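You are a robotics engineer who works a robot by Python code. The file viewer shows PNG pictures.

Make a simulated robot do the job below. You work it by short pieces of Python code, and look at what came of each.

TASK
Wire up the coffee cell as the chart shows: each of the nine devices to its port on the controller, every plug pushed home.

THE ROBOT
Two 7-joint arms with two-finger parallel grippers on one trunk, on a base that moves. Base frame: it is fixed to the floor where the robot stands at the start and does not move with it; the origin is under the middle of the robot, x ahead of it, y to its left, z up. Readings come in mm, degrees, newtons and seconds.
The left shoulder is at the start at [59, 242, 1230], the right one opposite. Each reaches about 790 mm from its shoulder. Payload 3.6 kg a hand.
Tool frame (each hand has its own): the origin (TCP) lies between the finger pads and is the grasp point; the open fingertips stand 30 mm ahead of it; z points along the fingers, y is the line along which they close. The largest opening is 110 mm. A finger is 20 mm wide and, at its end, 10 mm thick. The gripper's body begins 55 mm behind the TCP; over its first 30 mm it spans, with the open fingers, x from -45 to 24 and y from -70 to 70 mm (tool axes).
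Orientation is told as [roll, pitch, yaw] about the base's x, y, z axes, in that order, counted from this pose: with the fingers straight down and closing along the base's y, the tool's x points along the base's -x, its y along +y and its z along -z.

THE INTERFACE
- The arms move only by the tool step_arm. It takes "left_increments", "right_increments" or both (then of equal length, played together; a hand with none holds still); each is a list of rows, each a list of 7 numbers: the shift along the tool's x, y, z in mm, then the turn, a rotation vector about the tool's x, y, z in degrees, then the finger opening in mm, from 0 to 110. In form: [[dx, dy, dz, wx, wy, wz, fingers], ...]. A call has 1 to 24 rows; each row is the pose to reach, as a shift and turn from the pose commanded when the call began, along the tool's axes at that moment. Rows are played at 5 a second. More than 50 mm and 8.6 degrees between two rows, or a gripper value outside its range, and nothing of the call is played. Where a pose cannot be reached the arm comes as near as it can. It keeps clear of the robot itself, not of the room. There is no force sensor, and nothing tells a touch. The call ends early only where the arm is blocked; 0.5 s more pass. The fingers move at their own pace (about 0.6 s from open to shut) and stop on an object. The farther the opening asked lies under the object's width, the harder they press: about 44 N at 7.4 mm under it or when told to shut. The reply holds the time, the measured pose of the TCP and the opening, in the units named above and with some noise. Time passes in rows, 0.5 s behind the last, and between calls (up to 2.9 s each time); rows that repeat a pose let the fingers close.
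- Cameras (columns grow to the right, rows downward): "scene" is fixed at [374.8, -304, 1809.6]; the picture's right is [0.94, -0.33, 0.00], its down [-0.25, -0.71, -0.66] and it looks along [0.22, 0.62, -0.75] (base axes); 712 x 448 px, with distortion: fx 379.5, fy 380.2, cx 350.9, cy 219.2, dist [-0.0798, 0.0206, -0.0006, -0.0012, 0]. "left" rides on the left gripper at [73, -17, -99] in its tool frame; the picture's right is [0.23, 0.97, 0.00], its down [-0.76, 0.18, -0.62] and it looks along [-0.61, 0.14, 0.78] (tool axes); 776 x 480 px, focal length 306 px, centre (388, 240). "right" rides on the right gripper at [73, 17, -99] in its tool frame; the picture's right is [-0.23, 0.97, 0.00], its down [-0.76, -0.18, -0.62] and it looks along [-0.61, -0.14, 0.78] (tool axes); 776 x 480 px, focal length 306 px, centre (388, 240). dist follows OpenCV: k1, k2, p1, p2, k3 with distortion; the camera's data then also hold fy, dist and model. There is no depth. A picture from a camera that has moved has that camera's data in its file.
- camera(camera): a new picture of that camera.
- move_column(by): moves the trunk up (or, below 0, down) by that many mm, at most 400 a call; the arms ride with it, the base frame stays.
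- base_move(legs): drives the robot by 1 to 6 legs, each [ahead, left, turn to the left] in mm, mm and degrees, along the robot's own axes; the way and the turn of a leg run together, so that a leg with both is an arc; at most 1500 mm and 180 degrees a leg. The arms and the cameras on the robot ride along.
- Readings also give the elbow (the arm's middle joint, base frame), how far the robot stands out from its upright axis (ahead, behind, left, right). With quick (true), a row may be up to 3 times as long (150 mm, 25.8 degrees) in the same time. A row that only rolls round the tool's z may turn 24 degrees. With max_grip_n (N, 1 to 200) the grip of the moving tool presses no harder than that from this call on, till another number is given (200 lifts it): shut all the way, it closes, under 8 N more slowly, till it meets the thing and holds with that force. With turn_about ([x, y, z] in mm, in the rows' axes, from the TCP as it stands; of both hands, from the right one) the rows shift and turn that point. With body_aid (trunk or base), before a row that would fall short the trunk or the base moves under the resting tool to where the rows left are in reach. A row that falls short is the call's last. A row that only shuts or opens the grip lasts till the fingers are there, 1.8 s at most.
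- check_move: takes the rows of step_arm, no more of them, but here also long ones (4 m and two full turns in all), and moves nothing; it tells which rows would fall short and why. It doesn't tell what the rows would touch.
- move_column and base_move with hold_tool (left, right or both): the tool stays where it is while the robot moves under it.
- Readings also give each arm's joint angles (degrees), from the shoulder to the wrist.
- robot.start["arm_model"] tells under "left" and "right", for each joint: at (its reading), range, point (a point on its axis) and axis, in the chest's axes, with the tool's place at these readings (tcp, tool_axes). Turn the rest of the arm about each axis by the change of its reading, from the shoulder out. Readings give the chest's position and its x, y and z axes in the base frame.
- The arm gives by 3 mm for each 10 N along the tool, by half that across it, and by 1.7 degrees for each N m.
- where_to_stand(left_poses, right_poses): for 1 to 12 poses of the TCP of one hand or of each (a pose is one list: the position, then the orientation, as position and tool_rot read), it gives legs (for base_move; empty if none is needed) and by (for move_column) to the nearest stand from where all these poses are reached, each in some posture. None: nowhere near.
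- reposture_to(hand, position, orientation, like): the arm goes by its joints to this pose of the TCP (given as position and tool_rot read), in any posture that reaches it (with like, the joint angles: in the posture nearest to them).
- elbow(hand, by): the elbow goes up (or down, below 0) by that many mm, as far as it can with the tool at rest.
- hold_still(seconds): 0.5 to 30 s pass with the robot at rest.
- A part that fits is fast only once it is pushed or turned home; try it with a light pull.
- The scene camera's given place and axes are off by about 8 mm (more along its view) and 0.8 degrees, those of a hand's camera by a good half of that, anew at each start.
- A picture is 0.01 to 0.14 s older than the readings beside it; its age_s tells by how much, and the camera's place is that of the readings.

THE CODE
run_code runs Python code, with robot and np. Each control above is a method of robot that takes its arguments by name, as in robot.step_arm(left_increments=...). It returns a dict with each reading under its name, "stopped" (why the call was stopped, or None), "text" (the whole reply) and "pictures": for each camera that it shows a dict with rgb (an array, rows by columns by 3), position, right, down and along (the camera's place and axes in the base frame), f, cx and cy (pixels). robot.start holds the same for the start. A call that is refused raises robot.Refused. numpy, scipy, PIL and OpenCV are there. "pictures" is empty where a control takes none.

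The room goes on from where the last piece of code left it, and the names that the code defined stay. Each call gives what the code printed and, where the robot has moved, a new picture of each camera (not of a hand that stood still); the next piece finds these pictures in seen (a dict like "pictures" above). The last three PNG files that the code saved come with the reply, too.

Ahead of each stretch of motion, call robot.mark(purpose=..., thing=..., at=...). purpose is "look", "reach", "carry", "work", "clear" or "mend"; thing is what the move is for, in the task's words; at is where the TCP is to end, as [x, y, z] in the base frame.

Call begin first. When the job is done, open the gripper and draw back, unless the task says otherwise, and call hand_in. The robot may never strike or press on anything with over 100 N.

Request:
begin()

```text
The code runs in /workdir/runs/start0.
time_s: 0.0
left_position: [407.1, 376.6, 1246.9]
left_tool_rot: [0.0, 0.1, 0.1]
left_width: 110.0
left_joint angles: [151.3, 63.6, -121.5, 101.3, 163.9, -131.7, 82.6]
left_elbow: [163.1, 507.9, 1349.5]
right_position: [409.5, -36.1, 1202.6]
right_tool_rot: [-0.1, 0.0, 0.0]
right_width: 110.0
right_joint angles: [128.2, 18.4, -98.6, 98.3, -93.7, 106.7, -136.8]
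right_elbow: [321.3, -313.8, 1385.3]
trunk travel left (down, up): [-346.0, 417.0]
robot x, y, heading: [-0.3, 2.4, 0.0]
stands out: [469.0, 270.0, 583.0, 372.0]
chest position: [41.1, 0.2, 1232.8]
chest axes: [[0.9939, 0.0, -0.11], [0.0, 1.0, -0.0002], [0.11, 0.0002, 0.9939]]
at 0 s; pictures: scene, right, left
```

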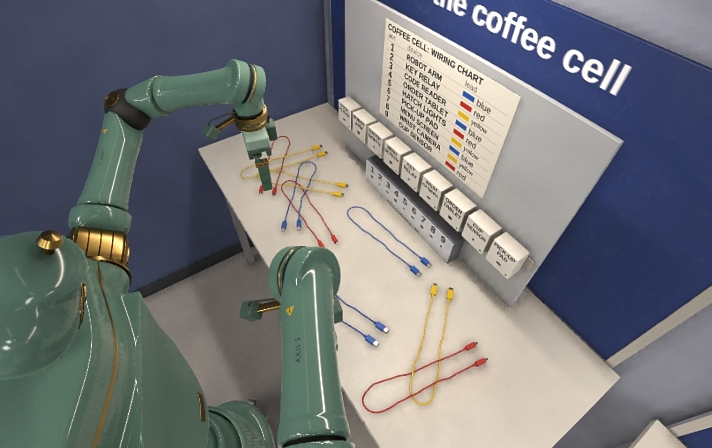

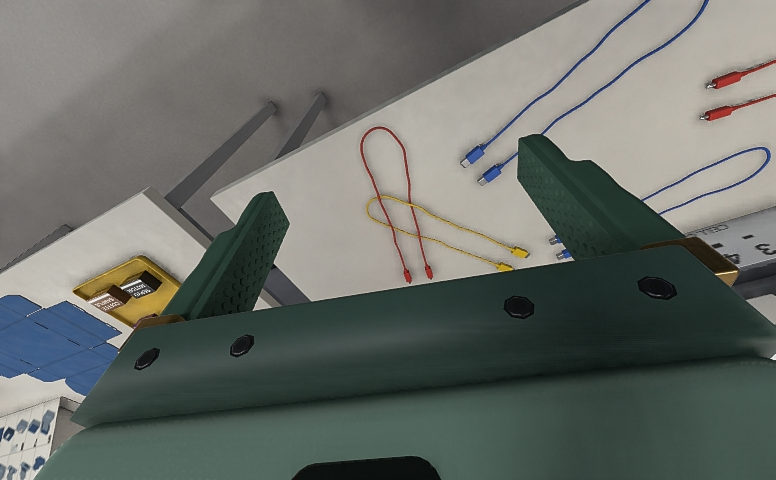

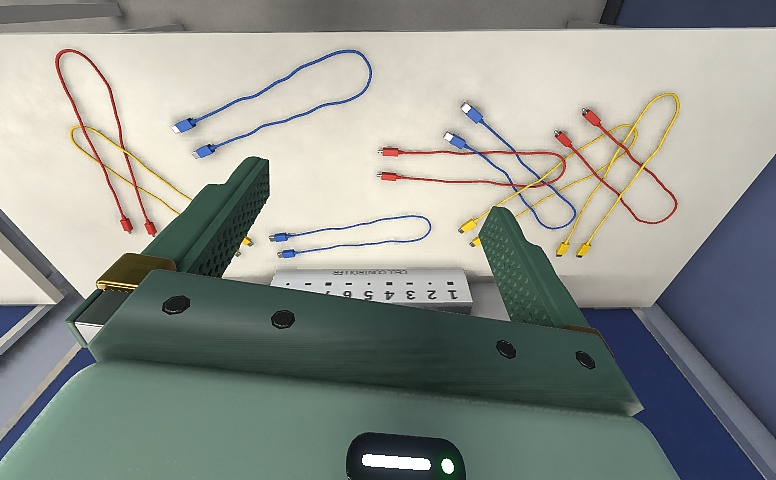

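```python
from PIL import Image
import json
S=robot.start
print(S.keys())
for k,p in S['pictures'].items():
    print(k,{a:(b if a!='rgb' else b.shape) for a,b in p.items()})
    Image.fromarray(p['rgb']).save(f'start_{k}.png')
im=Image.fromarray(S['pictures']['scene']['rgb'])
im.crop((320,0,560,300)).resize((1200,1500),Image.LANCZOS).save('a.png')
im.crop((220,110,500,430)).resize((1260,1440),Image.LANCZOS).save('b.png')
print(S['arm_model'])
print(S['text'])
```

```text
dict_keys(['stopped', 'text', 'time_s', 'left_position', 'left_tool_rot', 'left_width', 'left_joint angles', 'left_elbow', 'right_position', 'right_tool_rot', 'right_width', 'right_joint angles', 'right_elbow', 'trunk travel left (down, up)', 'robot x, y, heading', 'stands out', 'chest position', 'chest axes', 'pictures', 'arm_model'])
scene {'position': array([ 374.8, -304. , 1809.6]), 'right': array([ 0.9438, -0.3306,  0.    ]), 'down': array([-0.2489, -0.7108, -0.6579]), 'along': array([ 0.2175,  0.6209, -0.7531]), 'f': 379.5, 'cx': 350.9, 'cy': 219.2, 'fy': 380.2, 'dist': array([-0.0798,  0.0206, -0.0006, -0.0012,  0.    ]), 'model': 'radial', 'age_s': 0.023, 'rgb': (448, 712, 3)}
right {'position': array([ 336.5,  -18.2, 1301.5]), 'right': array([2.256e-01, 9.742e-01, 6.000e-04]), 'down': array([ 0.7628, -0.177 ,  0.622 ]), 'along': array([ 0.6061, -0.1398, -0.7831]), 'f': 306.2, 'cx': 388.0, 'cy': 240.0, 'age_s': 0.046, 'rgb': (480, 776, 3)}
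left {'position': array([ 335. ,  359.8, 1347.9]), 'right': array([-2.297e-01,  9.733e-01, -8.000e-04]), 'down': array([0.761 , 0.18  , 0.6232]), 'along': array([ 0.6067,  0.1425, -0.7821]), 'f': 306.2, 'cx': 388.0, 'cy': 240.0, 'age_s': 0.048, 'rgb': (480, 776, 3)}
{'left': {'at': [151.3, 63.58, -121.48, 101.26, 163.86, -131.66, 82.56], 'range': [[-66.0, 170.0], [-23.0, 147.0], [-147.0, 147.0], [2.0, 144.0], [-164.0, 164.0], [-164.0, 164.0], [-172.0, 172.0]], 'point': [[19.4, 173.5, 0.2], [19.4, 241.5, 0.3], [39.4, 325.3, 36.8], [110.0, 509.9, 134.3], [191.5, 482.9, 178.8], [341.7, 375.8, 244.4], [347.8, 375.8, 189.8]], 'axis': [[0.0, -1.0, -0.0002], [-0.8774, -0.0001, 0.4797], [-0.2134, -0.8955, -0.3905], [0.524, 0.2324, -0.8194], [-0.767, 0.547, -0.3353], [-0.9086, -0.1133, 0.402], [-0.1108, 0.0, 0.9938]], 'slides': [False, False, False, False, False, False, False], 'tcp': [362.8, 375.8, 55.6], 'tool_axes': [[-0.9939, -0.0014, -0.1108], [-0.0014, 1.0, -0.0001], [0.1108, 0.0, -0.9938]]}, 'right': {'at': [128.24, 18.36, -98.59, 98.34, -93.68, 106.66, -136.79], 'range': [[-66.0, 170.0], [-23.0, 147.0], [-147.0, 147.0], [2.0, 144.0], [-164.0, 164.0], [-164.0, 164.0], [-172.0, 172.0]], 'point': [[19.4, -173.9, 0.2], [19.4, -241.9, 0.2], [89.2, -271.4, 55.2], [261.7, -312.8, 185.8], [305.4, -228.1, 202.1], [349.6, -37.4, 200.1], [355.6, -37.3, 145.4]], 'axis': [[0.0, -1.0, -0.0002], [0.6193, 0.0001, -0.7852], [0.7452, -0.315, 0.5877], [-0.5754, 0.1417, 0.8055], [0.2254, 0.9742, -0.0103], [-0.5347, 0.6311, -0.562], [0.1096, 0.0003, -0.994]], 'slides': [False, False, False, False, False, False, False], 'tcp': [370.4, -37.3, 11.2], 'tool_axes': [[-0.994, -0.0002, -0.1096], [-0.0002, 1.0, 0.0003], [0.1096, 0.0003, -0.994]]}}
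time_s: 0.0
left_position: [407.1, 376.6, 1246.9]
left_tool_rot: [0.0, 0.1, 0.1]
left_width: 110.0
left_joint angles: [151.3, 63.6, -121.5, 101.3, 163.9, -131.7, 82.6]
left_elbow: [163.1, 507.9, 1349.5]
right_position: [409.5, -36.1, 1202.6]
right_tool_rot: [-0.1, 0.0, 0.0]
right_width: 110.0
right_joint angles: [128.2, 18.4, -98.6, 98.3, -93.7, 106.7, -136.8]
right_elbow: [321.3, -313.8, 1385.3]
trunk travel left (down, up): [-346.0, 417.0]
robot x, y, heading: [-0.3, 2.4, 0.0]
stands out: [469.0, 270.0, 583.0, 372.0]
chest position: [41.1, 0.2, 1232.8]
chest axes: [[0.9939, 0.0, -0.11], [0.0, 1.0, -0.0002], [0.11, 0.0002, 0.9939]]
at 0 s; pictures: start_left.png, a.png, b.png
```

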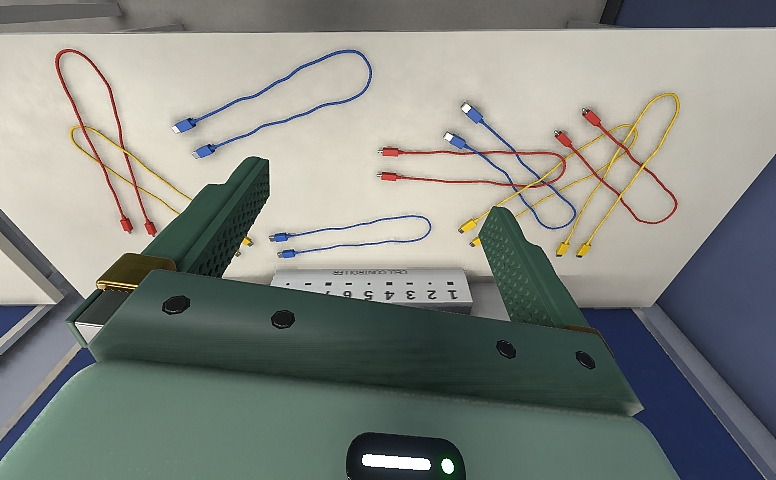

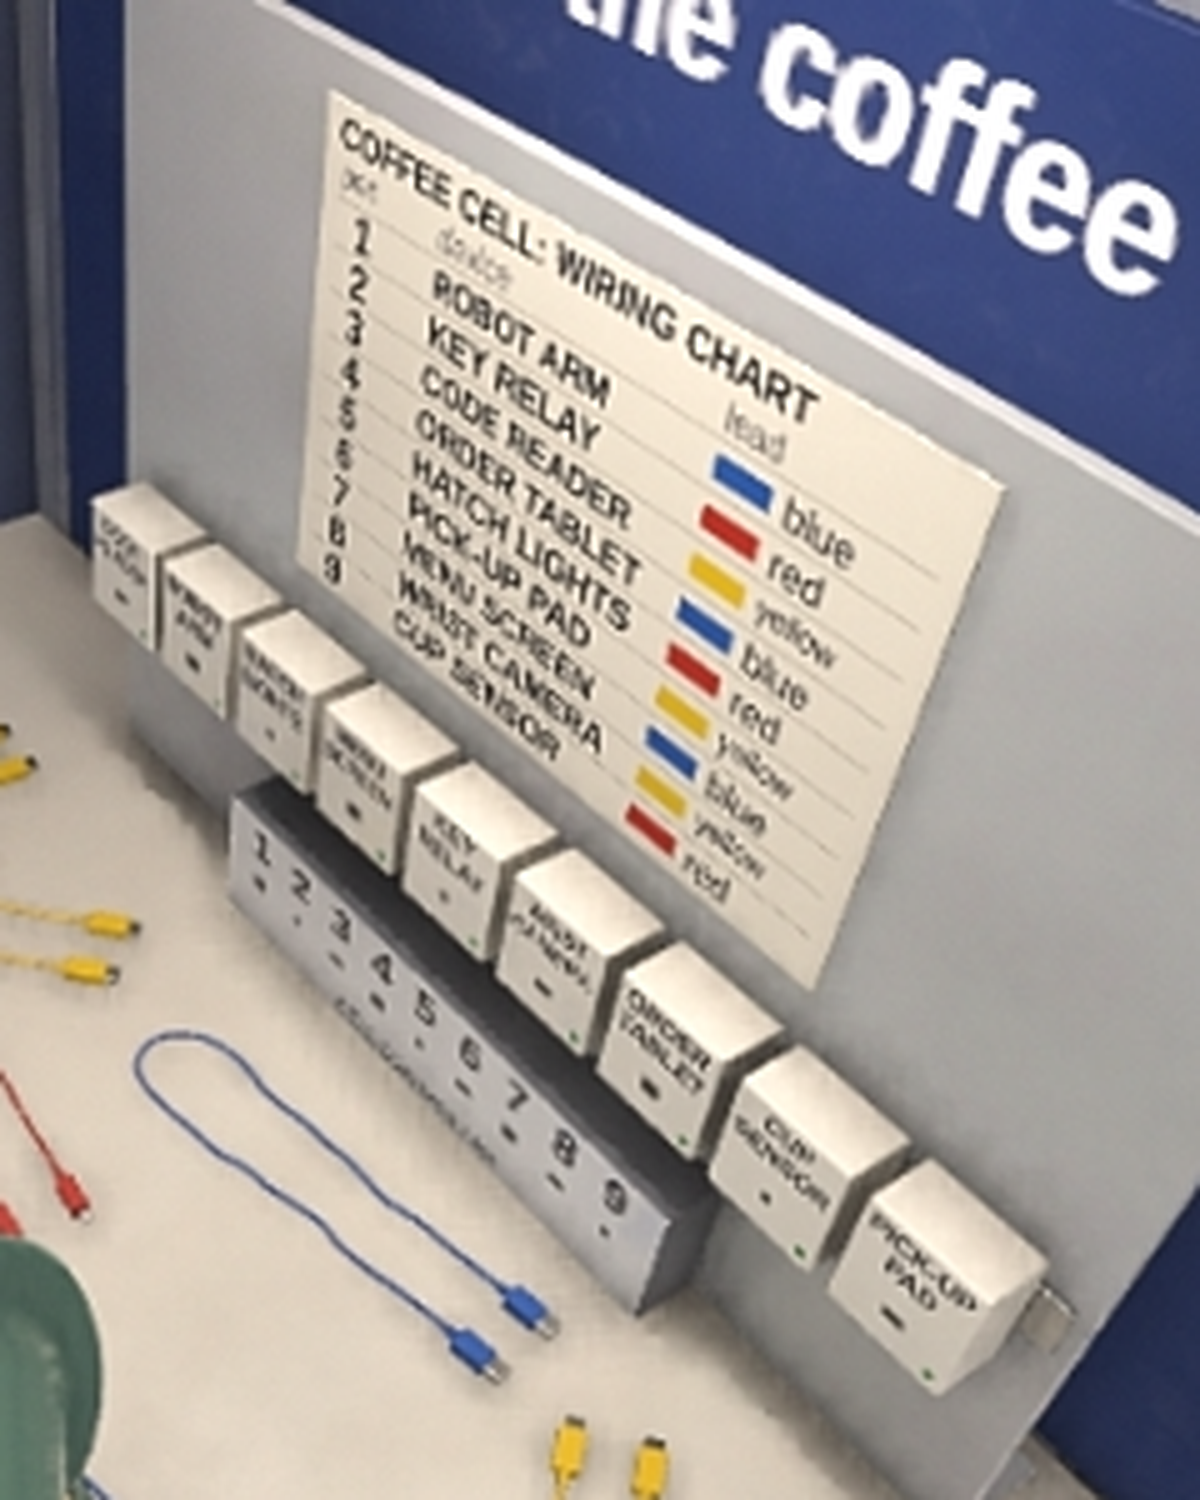

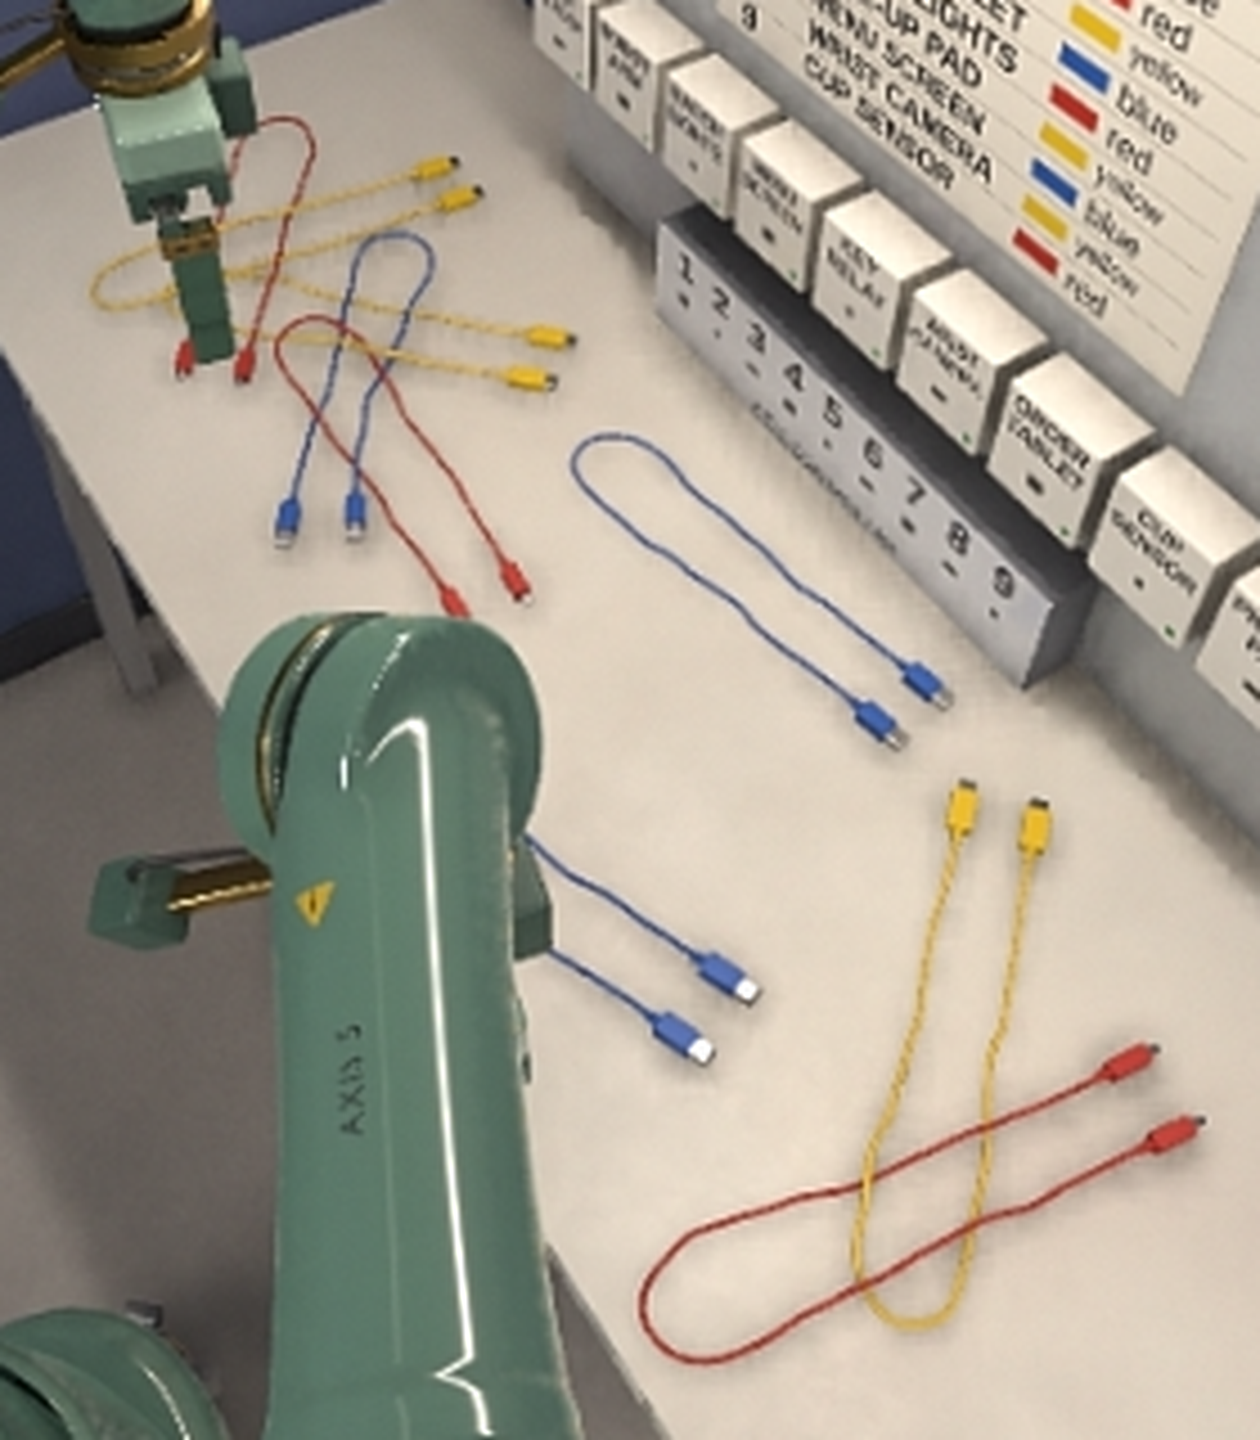

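```python
import cv2
from scipy.spatial.transform import Rotation as Rot
np.set_printoptions(precision=2,suppress=True,linewidth=160)
def grab(cam,n=6):
    ps=[robot.camera(camera=cam)['pictures'][cam] for _ in range(n)]
    p=dict(ps[0]); p['rgb']=np.mean([q['rgb'].astype(np.float32) for q in ps],0)
    for k in ['position','right','down','along']: p[k]=np.mean([q[k] for q in ps],0)
    return p
P0={c:grab(c,8) for c in ['scene','left','right']}
def crop(p,box,s,name,grid=False):
    rgb=p['rgb'] if isinstance(p,dict) else p
    x0,y0,x1,y1=box
    a=np.clip(rgb[y0:y1,x0:x1],0,255).astype(np.float32)
    a=cv2.resize(a,None,fx=s,fy=s,interpolation=cv2.INTER_CUBIC)
    a=np.ascontiguousarray(np.clip(a,0,255).astype(np.uint8))
    if grid:
        st=grid
        for x in range((x0//st+1)*st,x1,st):
            X=int((x-x0+.5)*s); cv2.line(a,(X,0),(X,10),(255,0,255),1); cv2.putText(a,str(x),(X-12,22),0,0.4,(255,0,255),1)
        for y in range((y0//st+1)*st,y1,st):
            Y=int((y-y0+.5)*s); cv2.line(a,(0,Y),(10,Y),(255,0,255),1); cv2.putText(a,str(y),(12,Y+4),0,0.4,(255,0,255),1)
    if name: Image.fromarray(a).save(name)
    return a
crop(P0['left'],(360,70,700,330),4,'a.png',20)
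crop(P0['left'],(40,30,380,310),4,'b.png',20)
crop(P0['scene'],(330,90,540,290),7,'c.png',10)
r=robot.camera(camera='left'); print(r['text'])
```

```text
taken
at 0 s; pictures: a.png, b.png, c.png
```

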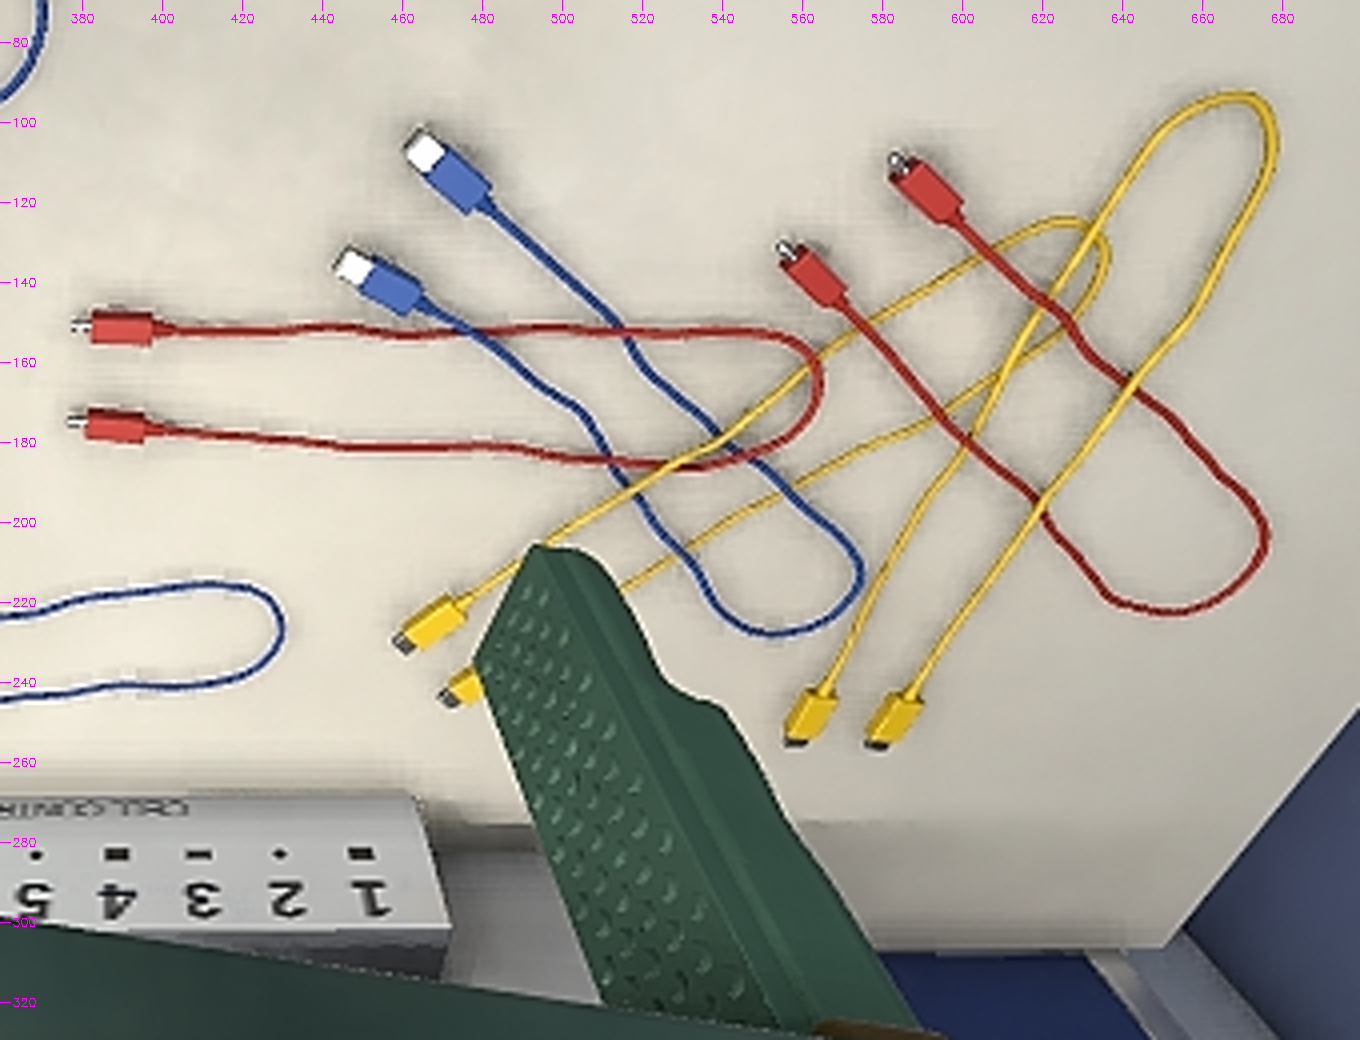

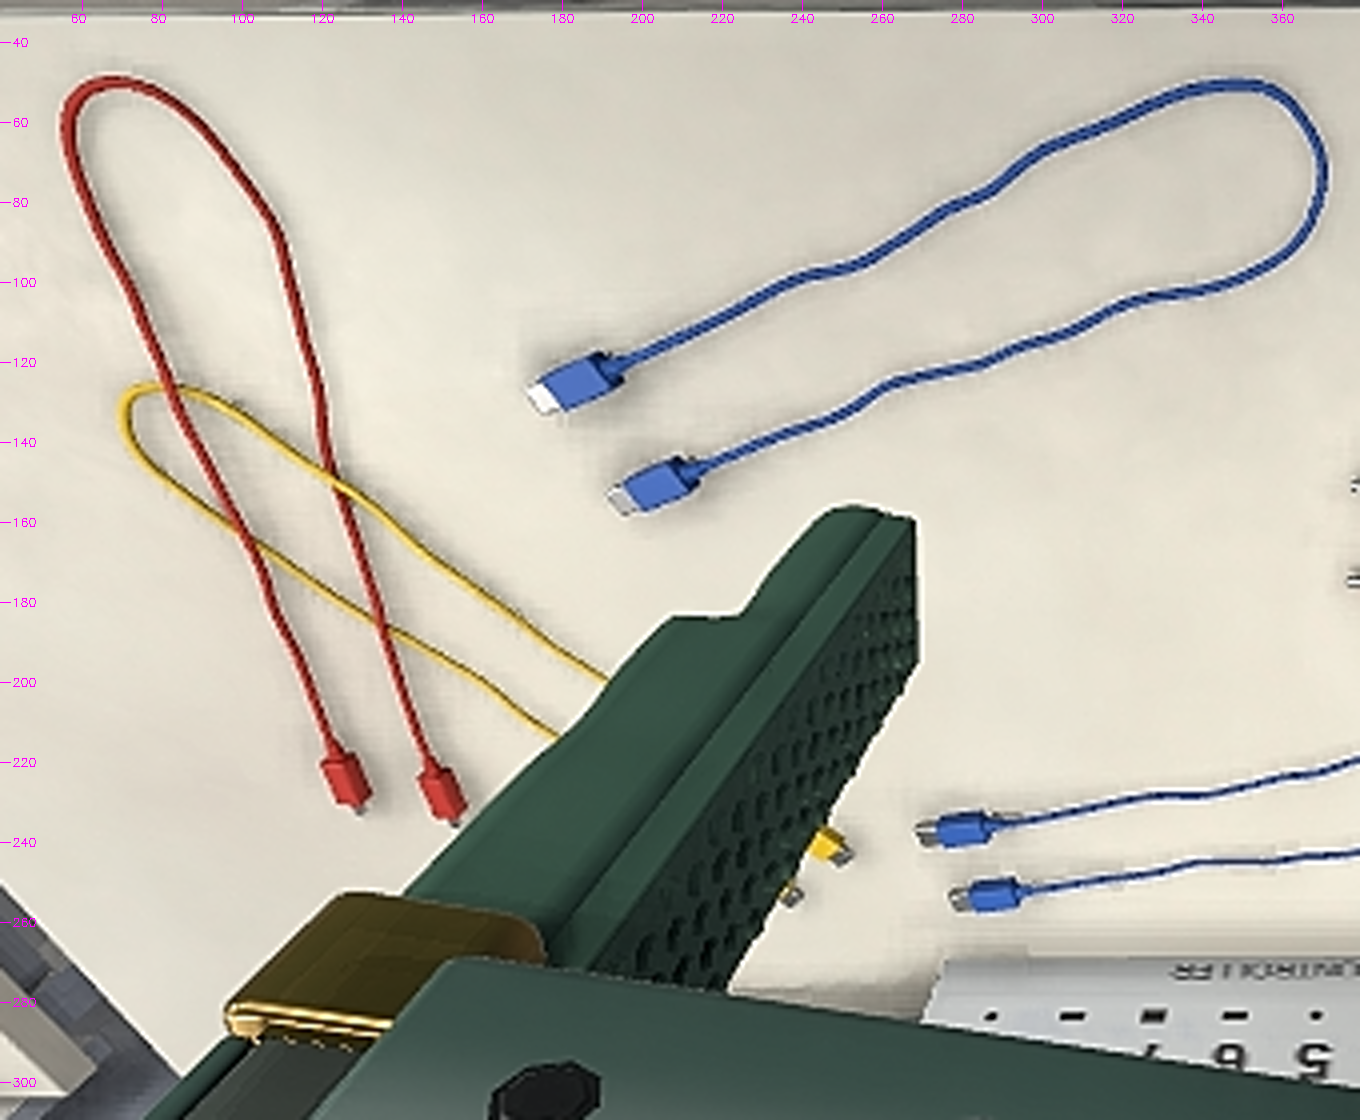

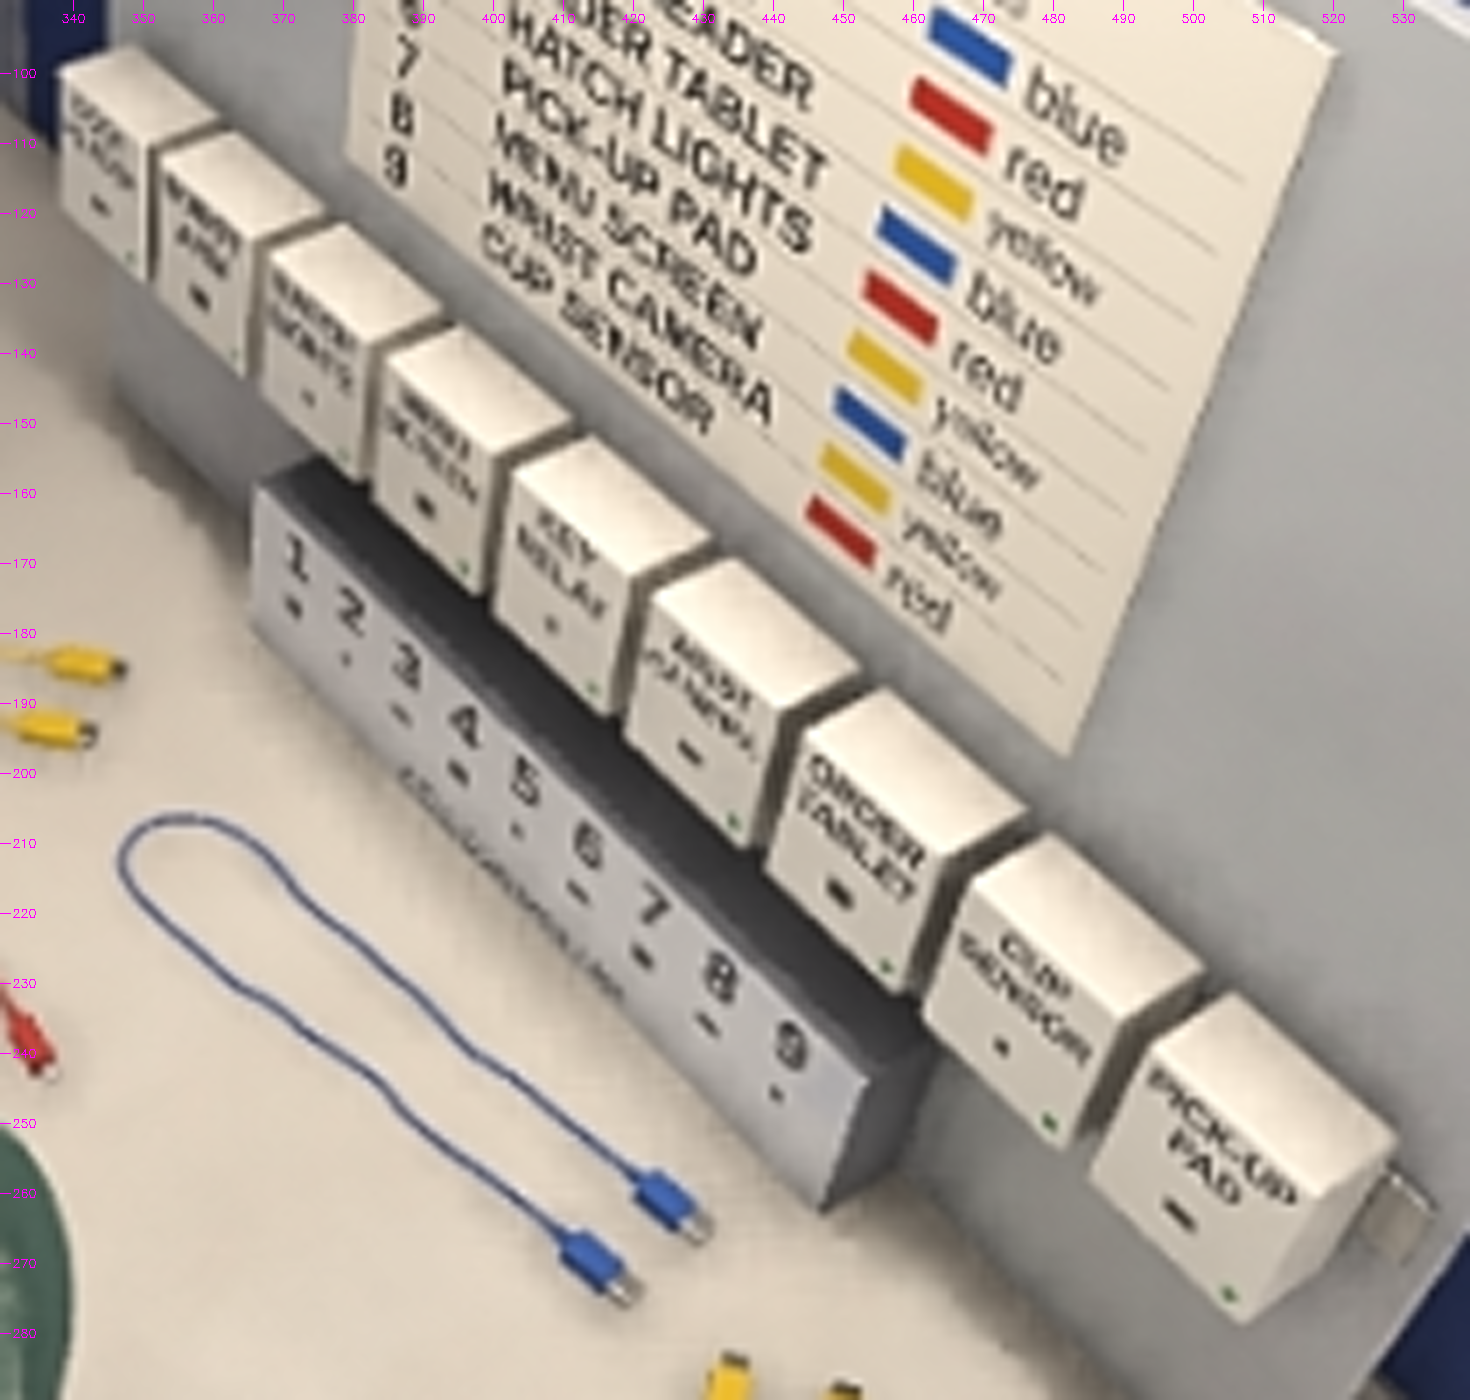

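```python
crop(P0['right'],(340,30,776,310),3,'a.png',20)
crop(P0['scene'],(330,230,520,430),6,'b.png',10)
crop(P0['scene'],(220,120,380,260),8,'c.png',10)
```

```text
at 0 s; pictures: a.png, b.png, c.png
```

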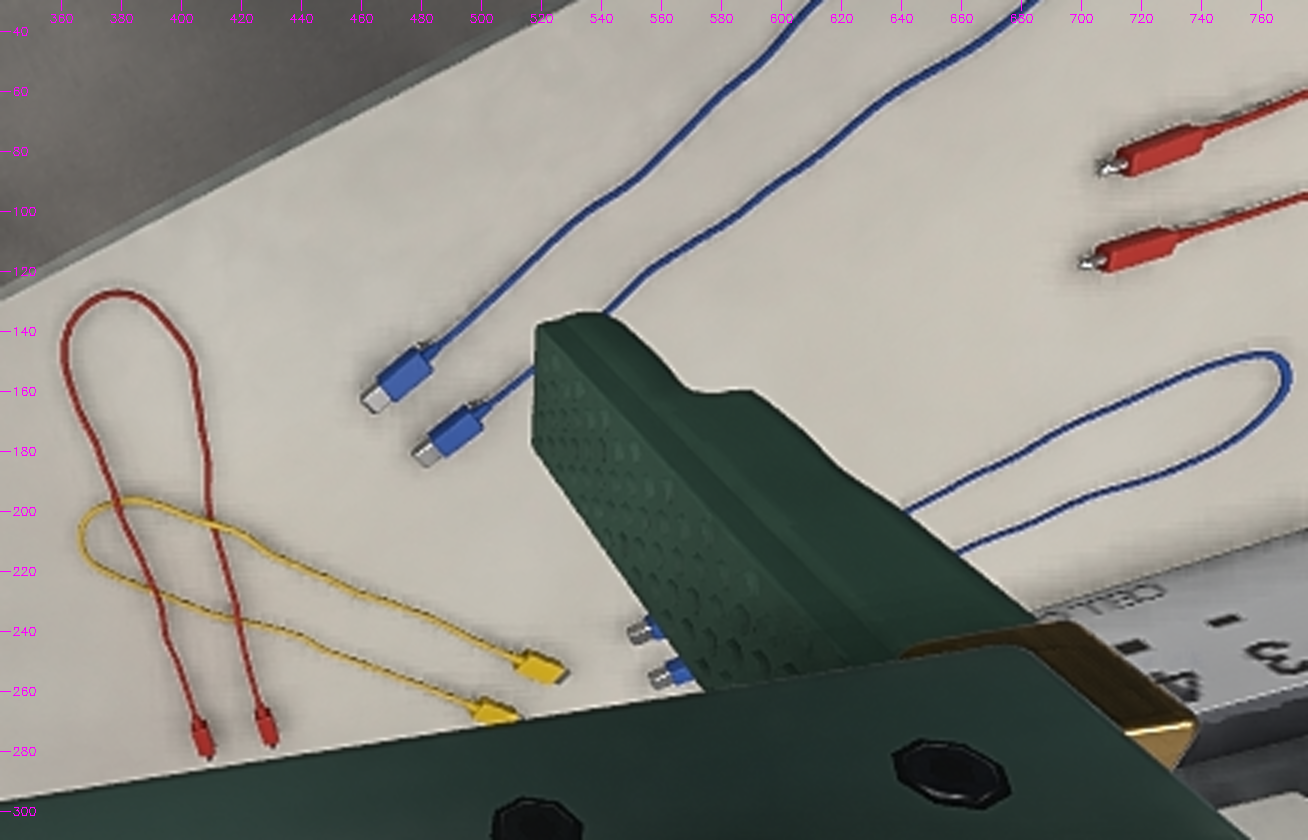

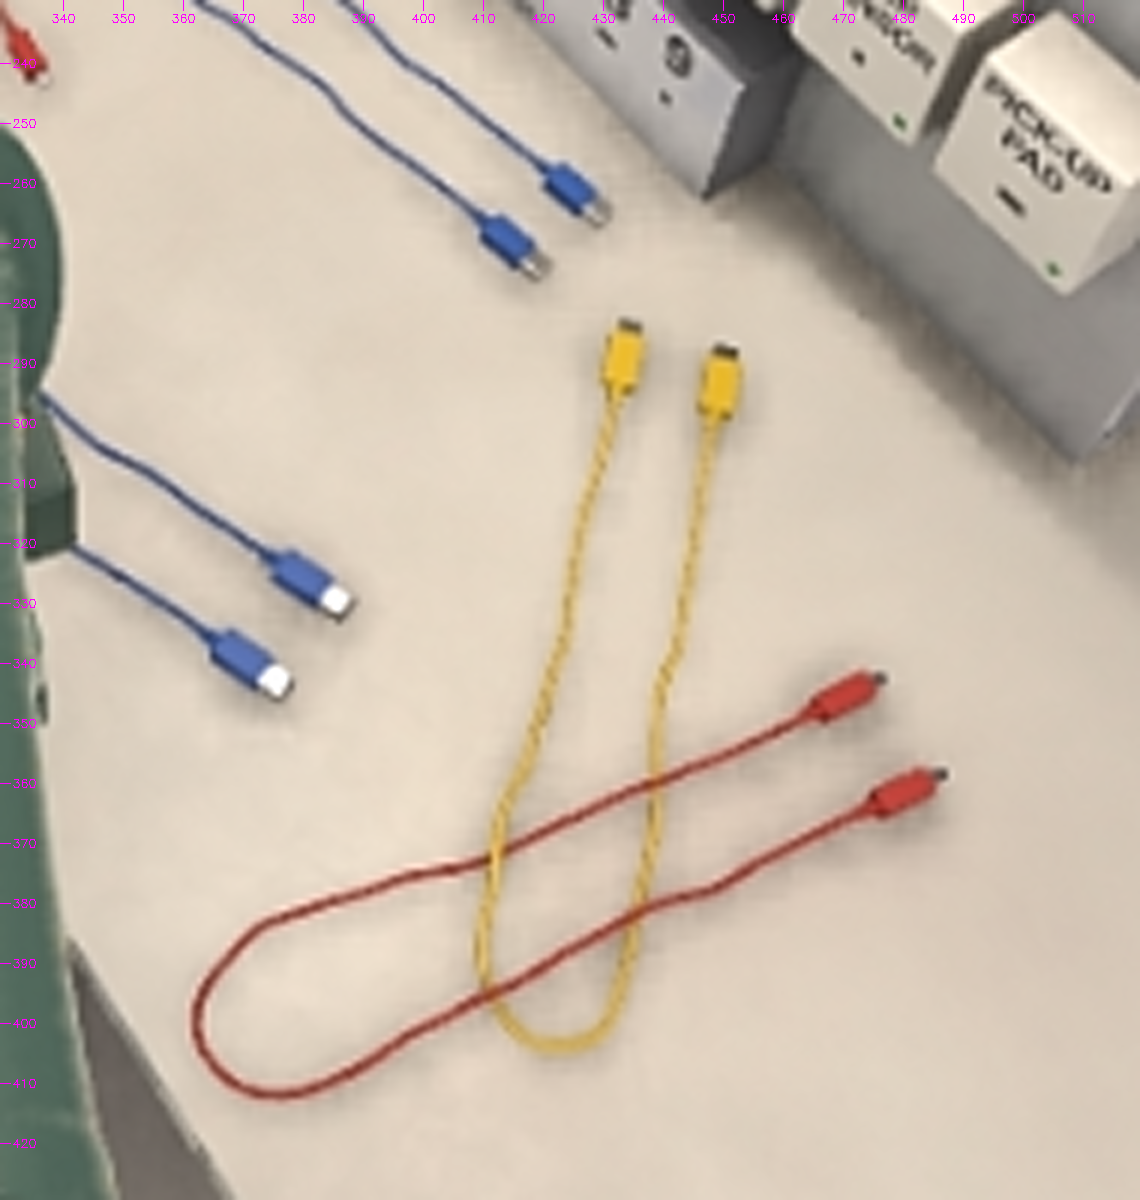

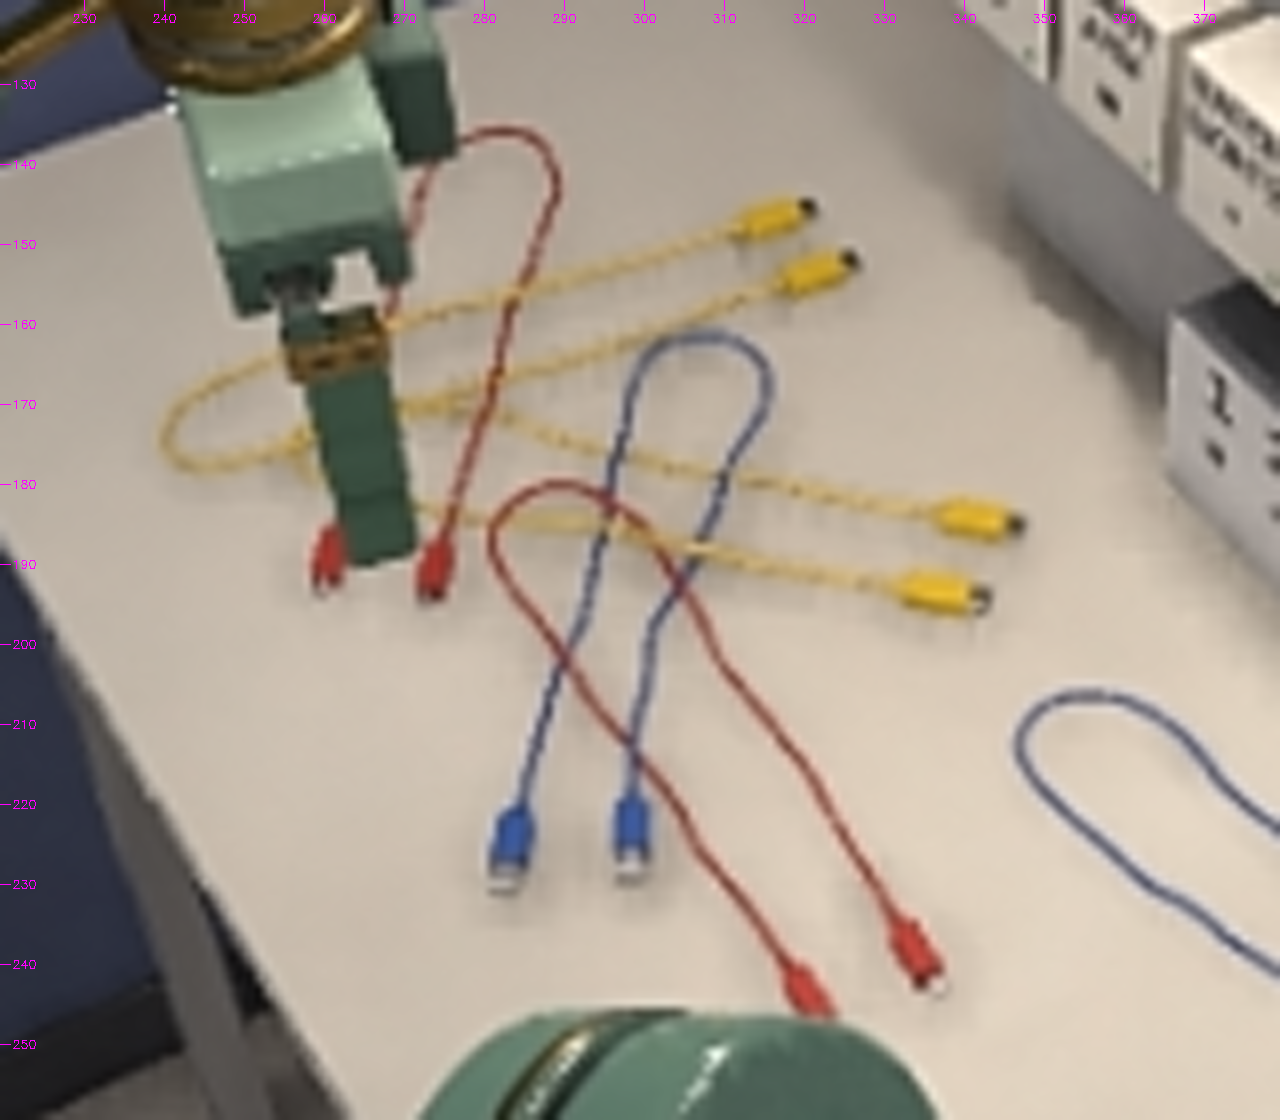

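```python
def Rc(p): 
    R=np.array([p['right'],p['down'],p['along']]).T
    u,s,vt=np.linalg.svd(R); return u@vt
def ray(p,uv):
    if 'dist' in p and p['dist'] is not None and np.any(p['dist']):
        K=np.array([[p['f'],0,p['cx']],[0,p.get('fy',p['f']),p['cy']],[0,0,1]])
        x=cv2.undistortPointsIter(np.array([[uv]],float),K,np.array(p['dist']),None,None,(3,50,1e-9))[0,0]
    else: x=np.array([(uv[0]-p['cx'])/p['f'],(uv[1]-p['cy'])/p['f']])
    d=Rc(p)@np.array([x[0],x[1],1]); return np.array(p['position'],float),d/np.linalg.norm(d)
def proj(p,X):
    X=np.atleast_2d(X).astype(float); c=(X-p['position'])@Rc(p)
    x=c[:,0]/c[:,2]; y=c[:,1]/c[:,2]
    if 'dist' in p and p['dist'] is not None and np.any(p['dist']):
        k1,k2,p1,p2,k3=p['dist']; r2=x*x+y*y; s=1+k1*r2+k2*r2*r2
        x,y=x*s+2*p1*x*y+p2*(r2+2*x*x), y*s+p1*(r2+2*y*y)+2*p2*x*y
    o=np.c_[p['f']*x+p['cx'],p.get('fy',p['f'])*y+p['cy']]
    return o if len(o)>1 else o[0]
def tri(obs):
    A=np.zeros((3,3));b=np.zeros(3)
    for p,uv in obs:
        o,d=ray(p,uv);M=np.eye(3)-np.outer(d,d);A+=M;b+=M@o
    X=np.linalg.solve(A,b)
    return X,[np.round(proj(p,X)-np.array(uv),1) for p,uv in obs]
def onplane(p,uv,n,d0):
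    o,d=ray(p,uv); n=np.array(n,float); return o+d*(d0-n@o)/(n@d)
def onz(p,uv,z): return onplane(p,uv,[0,0,1],z)
C={ # body centres
'A1':dict(left=(390,151),right=(726.5,80)),
'A2':dict(left=(388.5,175.8),right=(718.7,113),scene=(333.8,238.8)),
'C1':dict(left=(473,114),scene=(283.3,224)),
'C2':dict(left=(457.5,141),scene=(298.3,222.3)),
'D2':dict(left=(562.8,139),scene=(273.5,190.3)),
'E1':dict(left=(467,225.5),scene=(336.6,193.5)),
'F1':dict(left=(562,248.3),scene=(321.3,153.5)),
'F2':dict(left=(583.5,249.3),scene=(315.7,146.5)),
'G1':dict(left=(183.5,125),right=(474.7,154.7),scene=(369.3,339)),
'G2':dict(left=(204,150.8),right=(491.3,174),scene=(380,325.5)),
'H1':dict(left=(280.5,236.7),scene=(413.7,269.5)),
'H2':dict(left=(288.3,253),scene=(424,260.7)),
'I1':dict(left=(125.8,224.3),right=(407.3,276),scene=(480,361.3)),
'I2':dict(left=(150.3,228),right=(428.3,271.5),scene=(470,345.3)),
'J1':dict(right=(519.5,251.5),scene=(433,289.3)),
'p1':dict(left=(449.7,282.7),scene=(371.4,176.4)),
'p2':dict(left=(429.3,282.8),scene=(379,183.8)),
'p3':dict(left=(409,282.8),scene=(386.8,191.7),right=(747.5,236.3)),
'p4':dict(left=(388.7,282.8),scene=(395,199.8),right=(716.7,245)),
'p5':dict(left=(368.3,283),scene=(403.3,208.2)),
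'p6':dict(left=(348.1,283),scene=(412.1,217)),
'p7':dict(left=(327.7,283.2),scene=(421.3,226.3)),
'p8':dict(left=(307.5,283.3),scene=(430.6,235.8)),
'p9':dict(left=(287.2,283.3),scene=(440.4,245.8)),
}
for k,v in C.items():
    X,e=tri([(P0[c],uv) for c,uv in v.items()]); print(k,X,e)
    if 'left' in v and 'right' in v: print('    LR',tri([(P0[c],v[c]) for c in ('left','right')]))
```

```text
A1 [531.25 410.37 842.33] [array([ 0.7, -2.9]), array([-0.4,  3.9])]
    LR (array([531.25, 410.37, 842.33]), [array([ 0.7, -2.9]), array([-0.4,  3.9])])
A2 [573.03 418.16 850.97] [array([ 0.9, -2.6]), array([5.8, 2.4]), array([0.9, 1.7])]
    LR (array([577.11, 418.57, 842.5 ]), [array([ 0.6, -2.6]), array([-0.1,  3.4])])
C1 [433.21 507.95 889.93] [array([ 0.1, -2.4]), array([ 0.8, -0.6])]
C2 [479.07 503.04 884.42] [array([-0. , -0.9]), array([ 0.3, -0.3])]
D2 [430.6  634.06 922.57] [array([-0. , -0.8]), array([ 0.2, -0.2])]
E1 [631.7  583.13 882.99] [array([0.6, 1.9]), array([-0.5,  1. ])]
F1 [636.24 783.85 896.02] [array([2.5, 4. ]), array([-0.5,  2.3])]
F2 [625.95 822.38 901.61] [array([3.2, 4.5]), array([-0.4,  2.6])]
G1 [562.26  74.33 843.22] [array([-0.7, -5.1]), array([2.6, 3.3]), array([1. , 0.5])]
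    LR (array([566.1 ,  72.28, 837.13]), [array([ 0.3, -4.2]), array([0.5, 4.3])])
G2 [602.78 100.24 841.81] [array([-0.3, -3.8]), array([3. , 3.1]), array([0.7, 1. ])]
    LR (array([606.8 ,  97.89, 834.89]), [array([ 0.5, -3.5]), array([0.4, 3.6])])
H1 [763.45 233.26 851.19] [array([0.1, 0.3]), array([-0.1,  0.1])]
H2 [806.05 250.75 851.59] [array([0.2, 0.7]), array([-0.3,  0.5])]
I1 [810.79 -79.99 835.23] [array([-0. , -2.2]), array([2.2, 2.3]), array([0.3, 1.4])]
    LR (array([817.8 , -85.28, 827.09]), [array([ 0.8, -2.2]), array([0.2, 2.2])])
I2 [808.37 -33.12 835.39] [array([-0.1, -2.5]), array([2.7, 2.6]), array([0.4, 1.5])]
    LR (array([816.38, -38.37, 826.18]), [array([ 0.8, -2.5]), array([0.3, 2.5])])
J1 [794.52 156.43 829.89] [array([2.9, 0.9]), array([0.3, 1.9])]
p1 [763.74 595.33 908.16] [array([1.3, 2.8]), array([-0.5,  1.7])]
p2 [775.85 554.71 905.86] [array([1.1, 2.6]), array([-0.5,  1.6])]
p3 [794.13 517.93 890.08] [array([1.7, 0.2]), array([0.4, 2.9]), array([5.5, 2.7])]
    LR (array([796.02, 515.7 , 884.27]), [array([ 0.3, -1.3]), array([0.4, 1.7])])
p4 [805.56 475.46 888.69] [array([1.6, 0.2]), array([0.3, 2.9]), array([4.8, 2.8])]
    LR (array([806.98, 473.06, 883.38]), [array([ 0.3, -1.4]), array([0.4, 1.7])])
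p5 [811.54 430.44 898.97] [array([0.7, 2. ]), array([-0.5,  1.3])]
p6 [823.88 388.6  896.29] [array([0.6, 1.9]), array([-0.5,  1.2])]
p7 [836.25 345.86 893.99] [array([0.5, 1.6]), array([-0.5,  1. ])]
p8 [847.79 303.26 892.32] [array([0.4, 1.4]), array([-0.4,  0.9])]
p9 [859.68 260.11 890.27] [array([0.4, 1.2]), array([-0.4,  0.8])]
at 0 s; pictures: none, as the robot has not moved
```

```python
r=robot.camera(camera='left'); print(r.keys())
for i in range(4):
    q=robot.camera(camera='left')['pictures']['left']; print(q['position'],np.round(q['along'],4).tolist(),q['age_s'],q['rgb'][100:102,100:103,0].ravel())
from scipy.optimize import least_squares
def adj(p,d):
    q=dict(p); R=Rc(p)@Rot.from_rotvec(np.radians(d[3:6])).as_matrix()
    q['position']=np.array(p['position'])+Rc(p)@d[:3]; q['right'],q['down'],q['along']=R.T; return q
pl=[k for k in C if k[0]!='p']
def unpack(x):
    cams={c:adj(P0[c],x[6*i:6*i+6]) for i,c in enumerate(['scene','left','right'])}
    zp,zs,cx,cy,yaw,pit=x[18:24]
    pts={k:np.array([x[24+2*i],x[25+2*i],zp]) for i,k in enumerate(pl)}
    u=np.array([-np.sin(yaw),np.cos(yaw),0])
    for j in range(1,10): pts[f'p{j}']=np.array([cx,cy,zs])+u*pit*(5-j)
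    return cams,pts
def res(x):
    cams,pts=unpack(x); r=[]
    for k,v in C.items():
        for c,uv in v.items(): r+=list((proj(cams[c],pts[k])-uv)/0.4)
    r+=list(x[0:3]/6)+list(x[3:6]/0.6)+list(x[6:9]/3)+list(x[9:12]/0.4)+list(x[12:15]/3)+list(x[15:18]/0.4)
    return np.array(r)
x0=np.r_[np.zeros(18),845,890,811,430,0.25,44,np.ravel([tri([(P0[c],uv) for c,uv in C[k].items()])[0][:2] for k in pl])]
s=least_squares(res,x0); cams0,pts0=unpack(s.x)
print(s.x[:18].reshape(3,6),s.x[18:24],np.degrees(s.x[22]),np.std(s.fun))
cov=np.linalg.inv(s.jac.T@s.jac); print(np.sqrt(np.diag(cov))[:24])
for k in pts0: print(k,pts0[k])
```

```text
dict_keys(['stopped', 'text', 'taken', 'pictures'])
[ 335.   359.8 1347.9] [0.6067, 0.1425, -0.7821] 0.048 [255 255 255 255 255 254]
[ 335.   359.8 1347.9] [0.6067, 0.1425, -0.7821] 0.048 [253 252 253 254 254 253]
[ 335.   359.8 1347.9] [0.6067, 0.1425, -0.7821] 0.048 [225 224 224 226 226 224]
[ 335.   359.8 1347.9] [0.6067, 0.1425, -0.7821] 0.048 [237 237 237 239 239 237]
[[-1.45  2.04  7.19 -0.64  0.85 -0.01]
 [ 3.58 -2.37 -5.07 -0.15 -0.2   0.28]
 [-1.82  4.48  4.58 -0.44 -0.29 -0.12]] [827.77 870.28 835.81 432.57   0.23  46.02] 13.37429763862495 0.5497694721041871
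[4.14 4.17 4.9  0.21 0.22 0.24 2.74 2.51 2.32 0.23 0.2  0.2  2.36 2.4  2.3  0.22 0.22 0.21 4.8  4.76 4.97 4.04 0.01 0.37]
A1 [540.08 413.25 827.77]
A2 [587.39 421.53 827.77]
C1 [447.38 532.61 827.77]
C2 [495.88 524.04 827.77]
D2 [451.36 700.11 827.77]
E1 [661.54 609.15 827.77]
F1 [673.38 839.89 827.77]
F2 [665.1  888.58 827.77]
G1 [572.1   66.06 827.77]
G2 [613.03  92.2  827.77]
H1 [780.67 226.29 827.77]
H2 [824.9  244.15 827.77]
I1 [820.77 -91.45 827.77]
I2 [818.68 -43.94 827.77]
J1 [803.35 144.5  827.77]
p1 [793.23 611.64 870.28]
p2 [803.88 566.87 870.28]
p3 [814.52 522.11 870.28]
p4 [825.16 477.34 870.28]
p5 [835.81 432.57 870.28]
p6 [846.45 387.81 870.28]
p7 [857.1  343.04 870.28]
p8 [867.74 298.27 870.28]
p9 [878.38 253.5  870.28]
at 0 s; pictures: none, as the robot has not moved
```

```python
YAW=s.x[22]; N=np.array([np.cos(YAW),np.sin(YAW),0]); U=np.array([-np.sin(YAW),np.cos(YAW),0]); Z=np.array([0,0,1.])
def T(X): X=np.asarray(X,float); return np.array([X@N,X@U,X[2]])
def B(n,u,z): return N*n+U*u+Z*z
def ortho(p,z,nr=(380,1020),ur=(-520,960),sc=1.0,name=None,grid=50):
    us=np.arange(ur[1],ur[0],-1/sc); ns=np.arange(nr[1],nr[0],-1/sc)
    uu,nn=np.meshgrid(us,ns); X=nn[...,None]*N+uu[...,None]*U+z*Z
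    Xf=X.reshape(-1,3); uv=proj(p,Xf); uv[((Xf-p['position'])@Rc(p))[:,2]<10]=-100
    uv=uv.reshape(*uu.shape,2).astype(np.float32)
    a=cv2.remap(p['rgb'].astype(np.float32),uv[...,0],uv[...,1],cv2.INTER_CUBIC); a=np.ascontiguousarray(np.clip(a,0,255).astype(np.uint8))
    if grid:
        for u in range(int(np.ceil(ur[0]/grid))*grid,int(ur[1]),grid):
            x=int((ur[1]-u)*sc); cv2.line(a,(x,0),(x,8),(255,0,255),1); cv2.putText(a,str(u),(x-14,20),0,0.38,(255,0,255),1)
            for n in range(int(np.ceil(nr[0]/grid))*grid,int(nr[1]),grid): cv2.circle(a,(x,int((nr[1]-n)*sc)),1,(255,0,255),-1)
        for n in range(int(np.ceil(nr[0]/grid))*grid,int(nr[1]),grid):
            y=int((nr[1]-n)*sc); cv2.putText(a,str(n),(2,y+4),0,0.38,(255,0,255),1)
    if name: Image.fromarray(a).save(name)
    return a
ortho(cams0['left'],825,name='a.png'); ortho(cams0['scene'],825,name='b.png')
for k in pts0: print(k,T(pts0[k]))
dev_uv=[(343.7,119),(358,132.2),(373.5,146.3),(390.3,161.9),(408.2,178.8),(428,197),(449.5,217.2),(472.6,239),(498,263.2)]
nf=T(pts0['p5'])[0]
for dn in (0,10,20):
    print(dn,[T(onplane(cams0['scene'],uv,N,nf+dn))[1:].round(0).tolist() for uv in dev_uv])
print('ctrl corner',T(onplane(cams0['scene'],(447,262.5),N,nf)),T(onplane(cams0['scene'],(453.3,243.5),N,nf)),'back',T(onz(cams0['scene'],(458,254.5),821)))
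print('dev9', [T(onplane(cams0['scene'],uv,N,nf)) for uv in [(507,278),(517,260.5),(495,241),(485,256)]])
print('panel foot',T(onz(cams0['scene'],(508.5,306),821)),T(onz(cams0['scene'],(345,145),821)))
```

```text
A1 [621.03 277.12 827.77]
A2 [668.96 274.23 827.77]
C1 [558.44 414.69 827.77]
C2 [603.65 395.13 827.77]
D2 [601.06 576.72 827.77]
E1 [784.5  439.61 827.77]
F1 [849.4  661.35 827.77]
F2 [852.6  710.63 827.77]
G1 [571.86 -68.07 827.77]
G2 [617.74 -52.1  827.77]
H1 [811.85  39.58 827.77]
H2 [859.    46.72 827.77]
I1 [ 777.35 -278.83  827.77]
I2 [ 786.31 -232.12  827.77]
J1 [814.99 -45.24 827.77]
p1 [913.2  411.57 870.28]
p2 [913.2  365.55 870.28]
p3 [913.2  319.54 870.28]
p4 [913.2  273.52 870.28]
p5 [913.2  227.51 870.28]
p6 [913.2  181.49 870.28]
p7 [913.2  135.48 870.28]
p8 [913.2   89.46 870.28]
p9 [913.2   43.45 870.28]
0 [[595.0, 1005.0], [504.0, 1005.0], [411.0, 1005.0], [319.0, 1005.0], [228.0, 1004.0], [136.0, 1005.0], [43.0, 1005.0], [-48.0, 1004.0], [-141.0, 1004.0]]
10 [[611.0, 992.0], [518.0, 992.0], [424.0, 992.0], [330.0, 992.0], [238.0, 991.0], [144.0, 992.0], [50.0, 992.0], [-43.0, 991.0], [-137.0, 991.0]]
20 [[627.0, 979.0], [532.0, 979.0], [437.0, 979.0], [342.0, 979.0], [248.0, 978.0], [152.0, 979.0], [57.0, 979.0], [-38.0, 978.0], [-133.0, 978.0]]
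ctrl corner [913.2    1.11 831.17] [913.2    3.06 926.86] back [970.37   8.51 821.  ]
dev9 [array([ 913.2 , -180.04,  985.02]), array([ 913.2 , -178.66, 1062.07]), array([ 913.2 , -107.18, 1060.45]), array([ 913.2 , -100.75,  987.87])]
panel foot [ 968.23 -208.4   821.  ] [962.11 663.32 821.  ]
at 0 s; pictures: a.png, b.png
```

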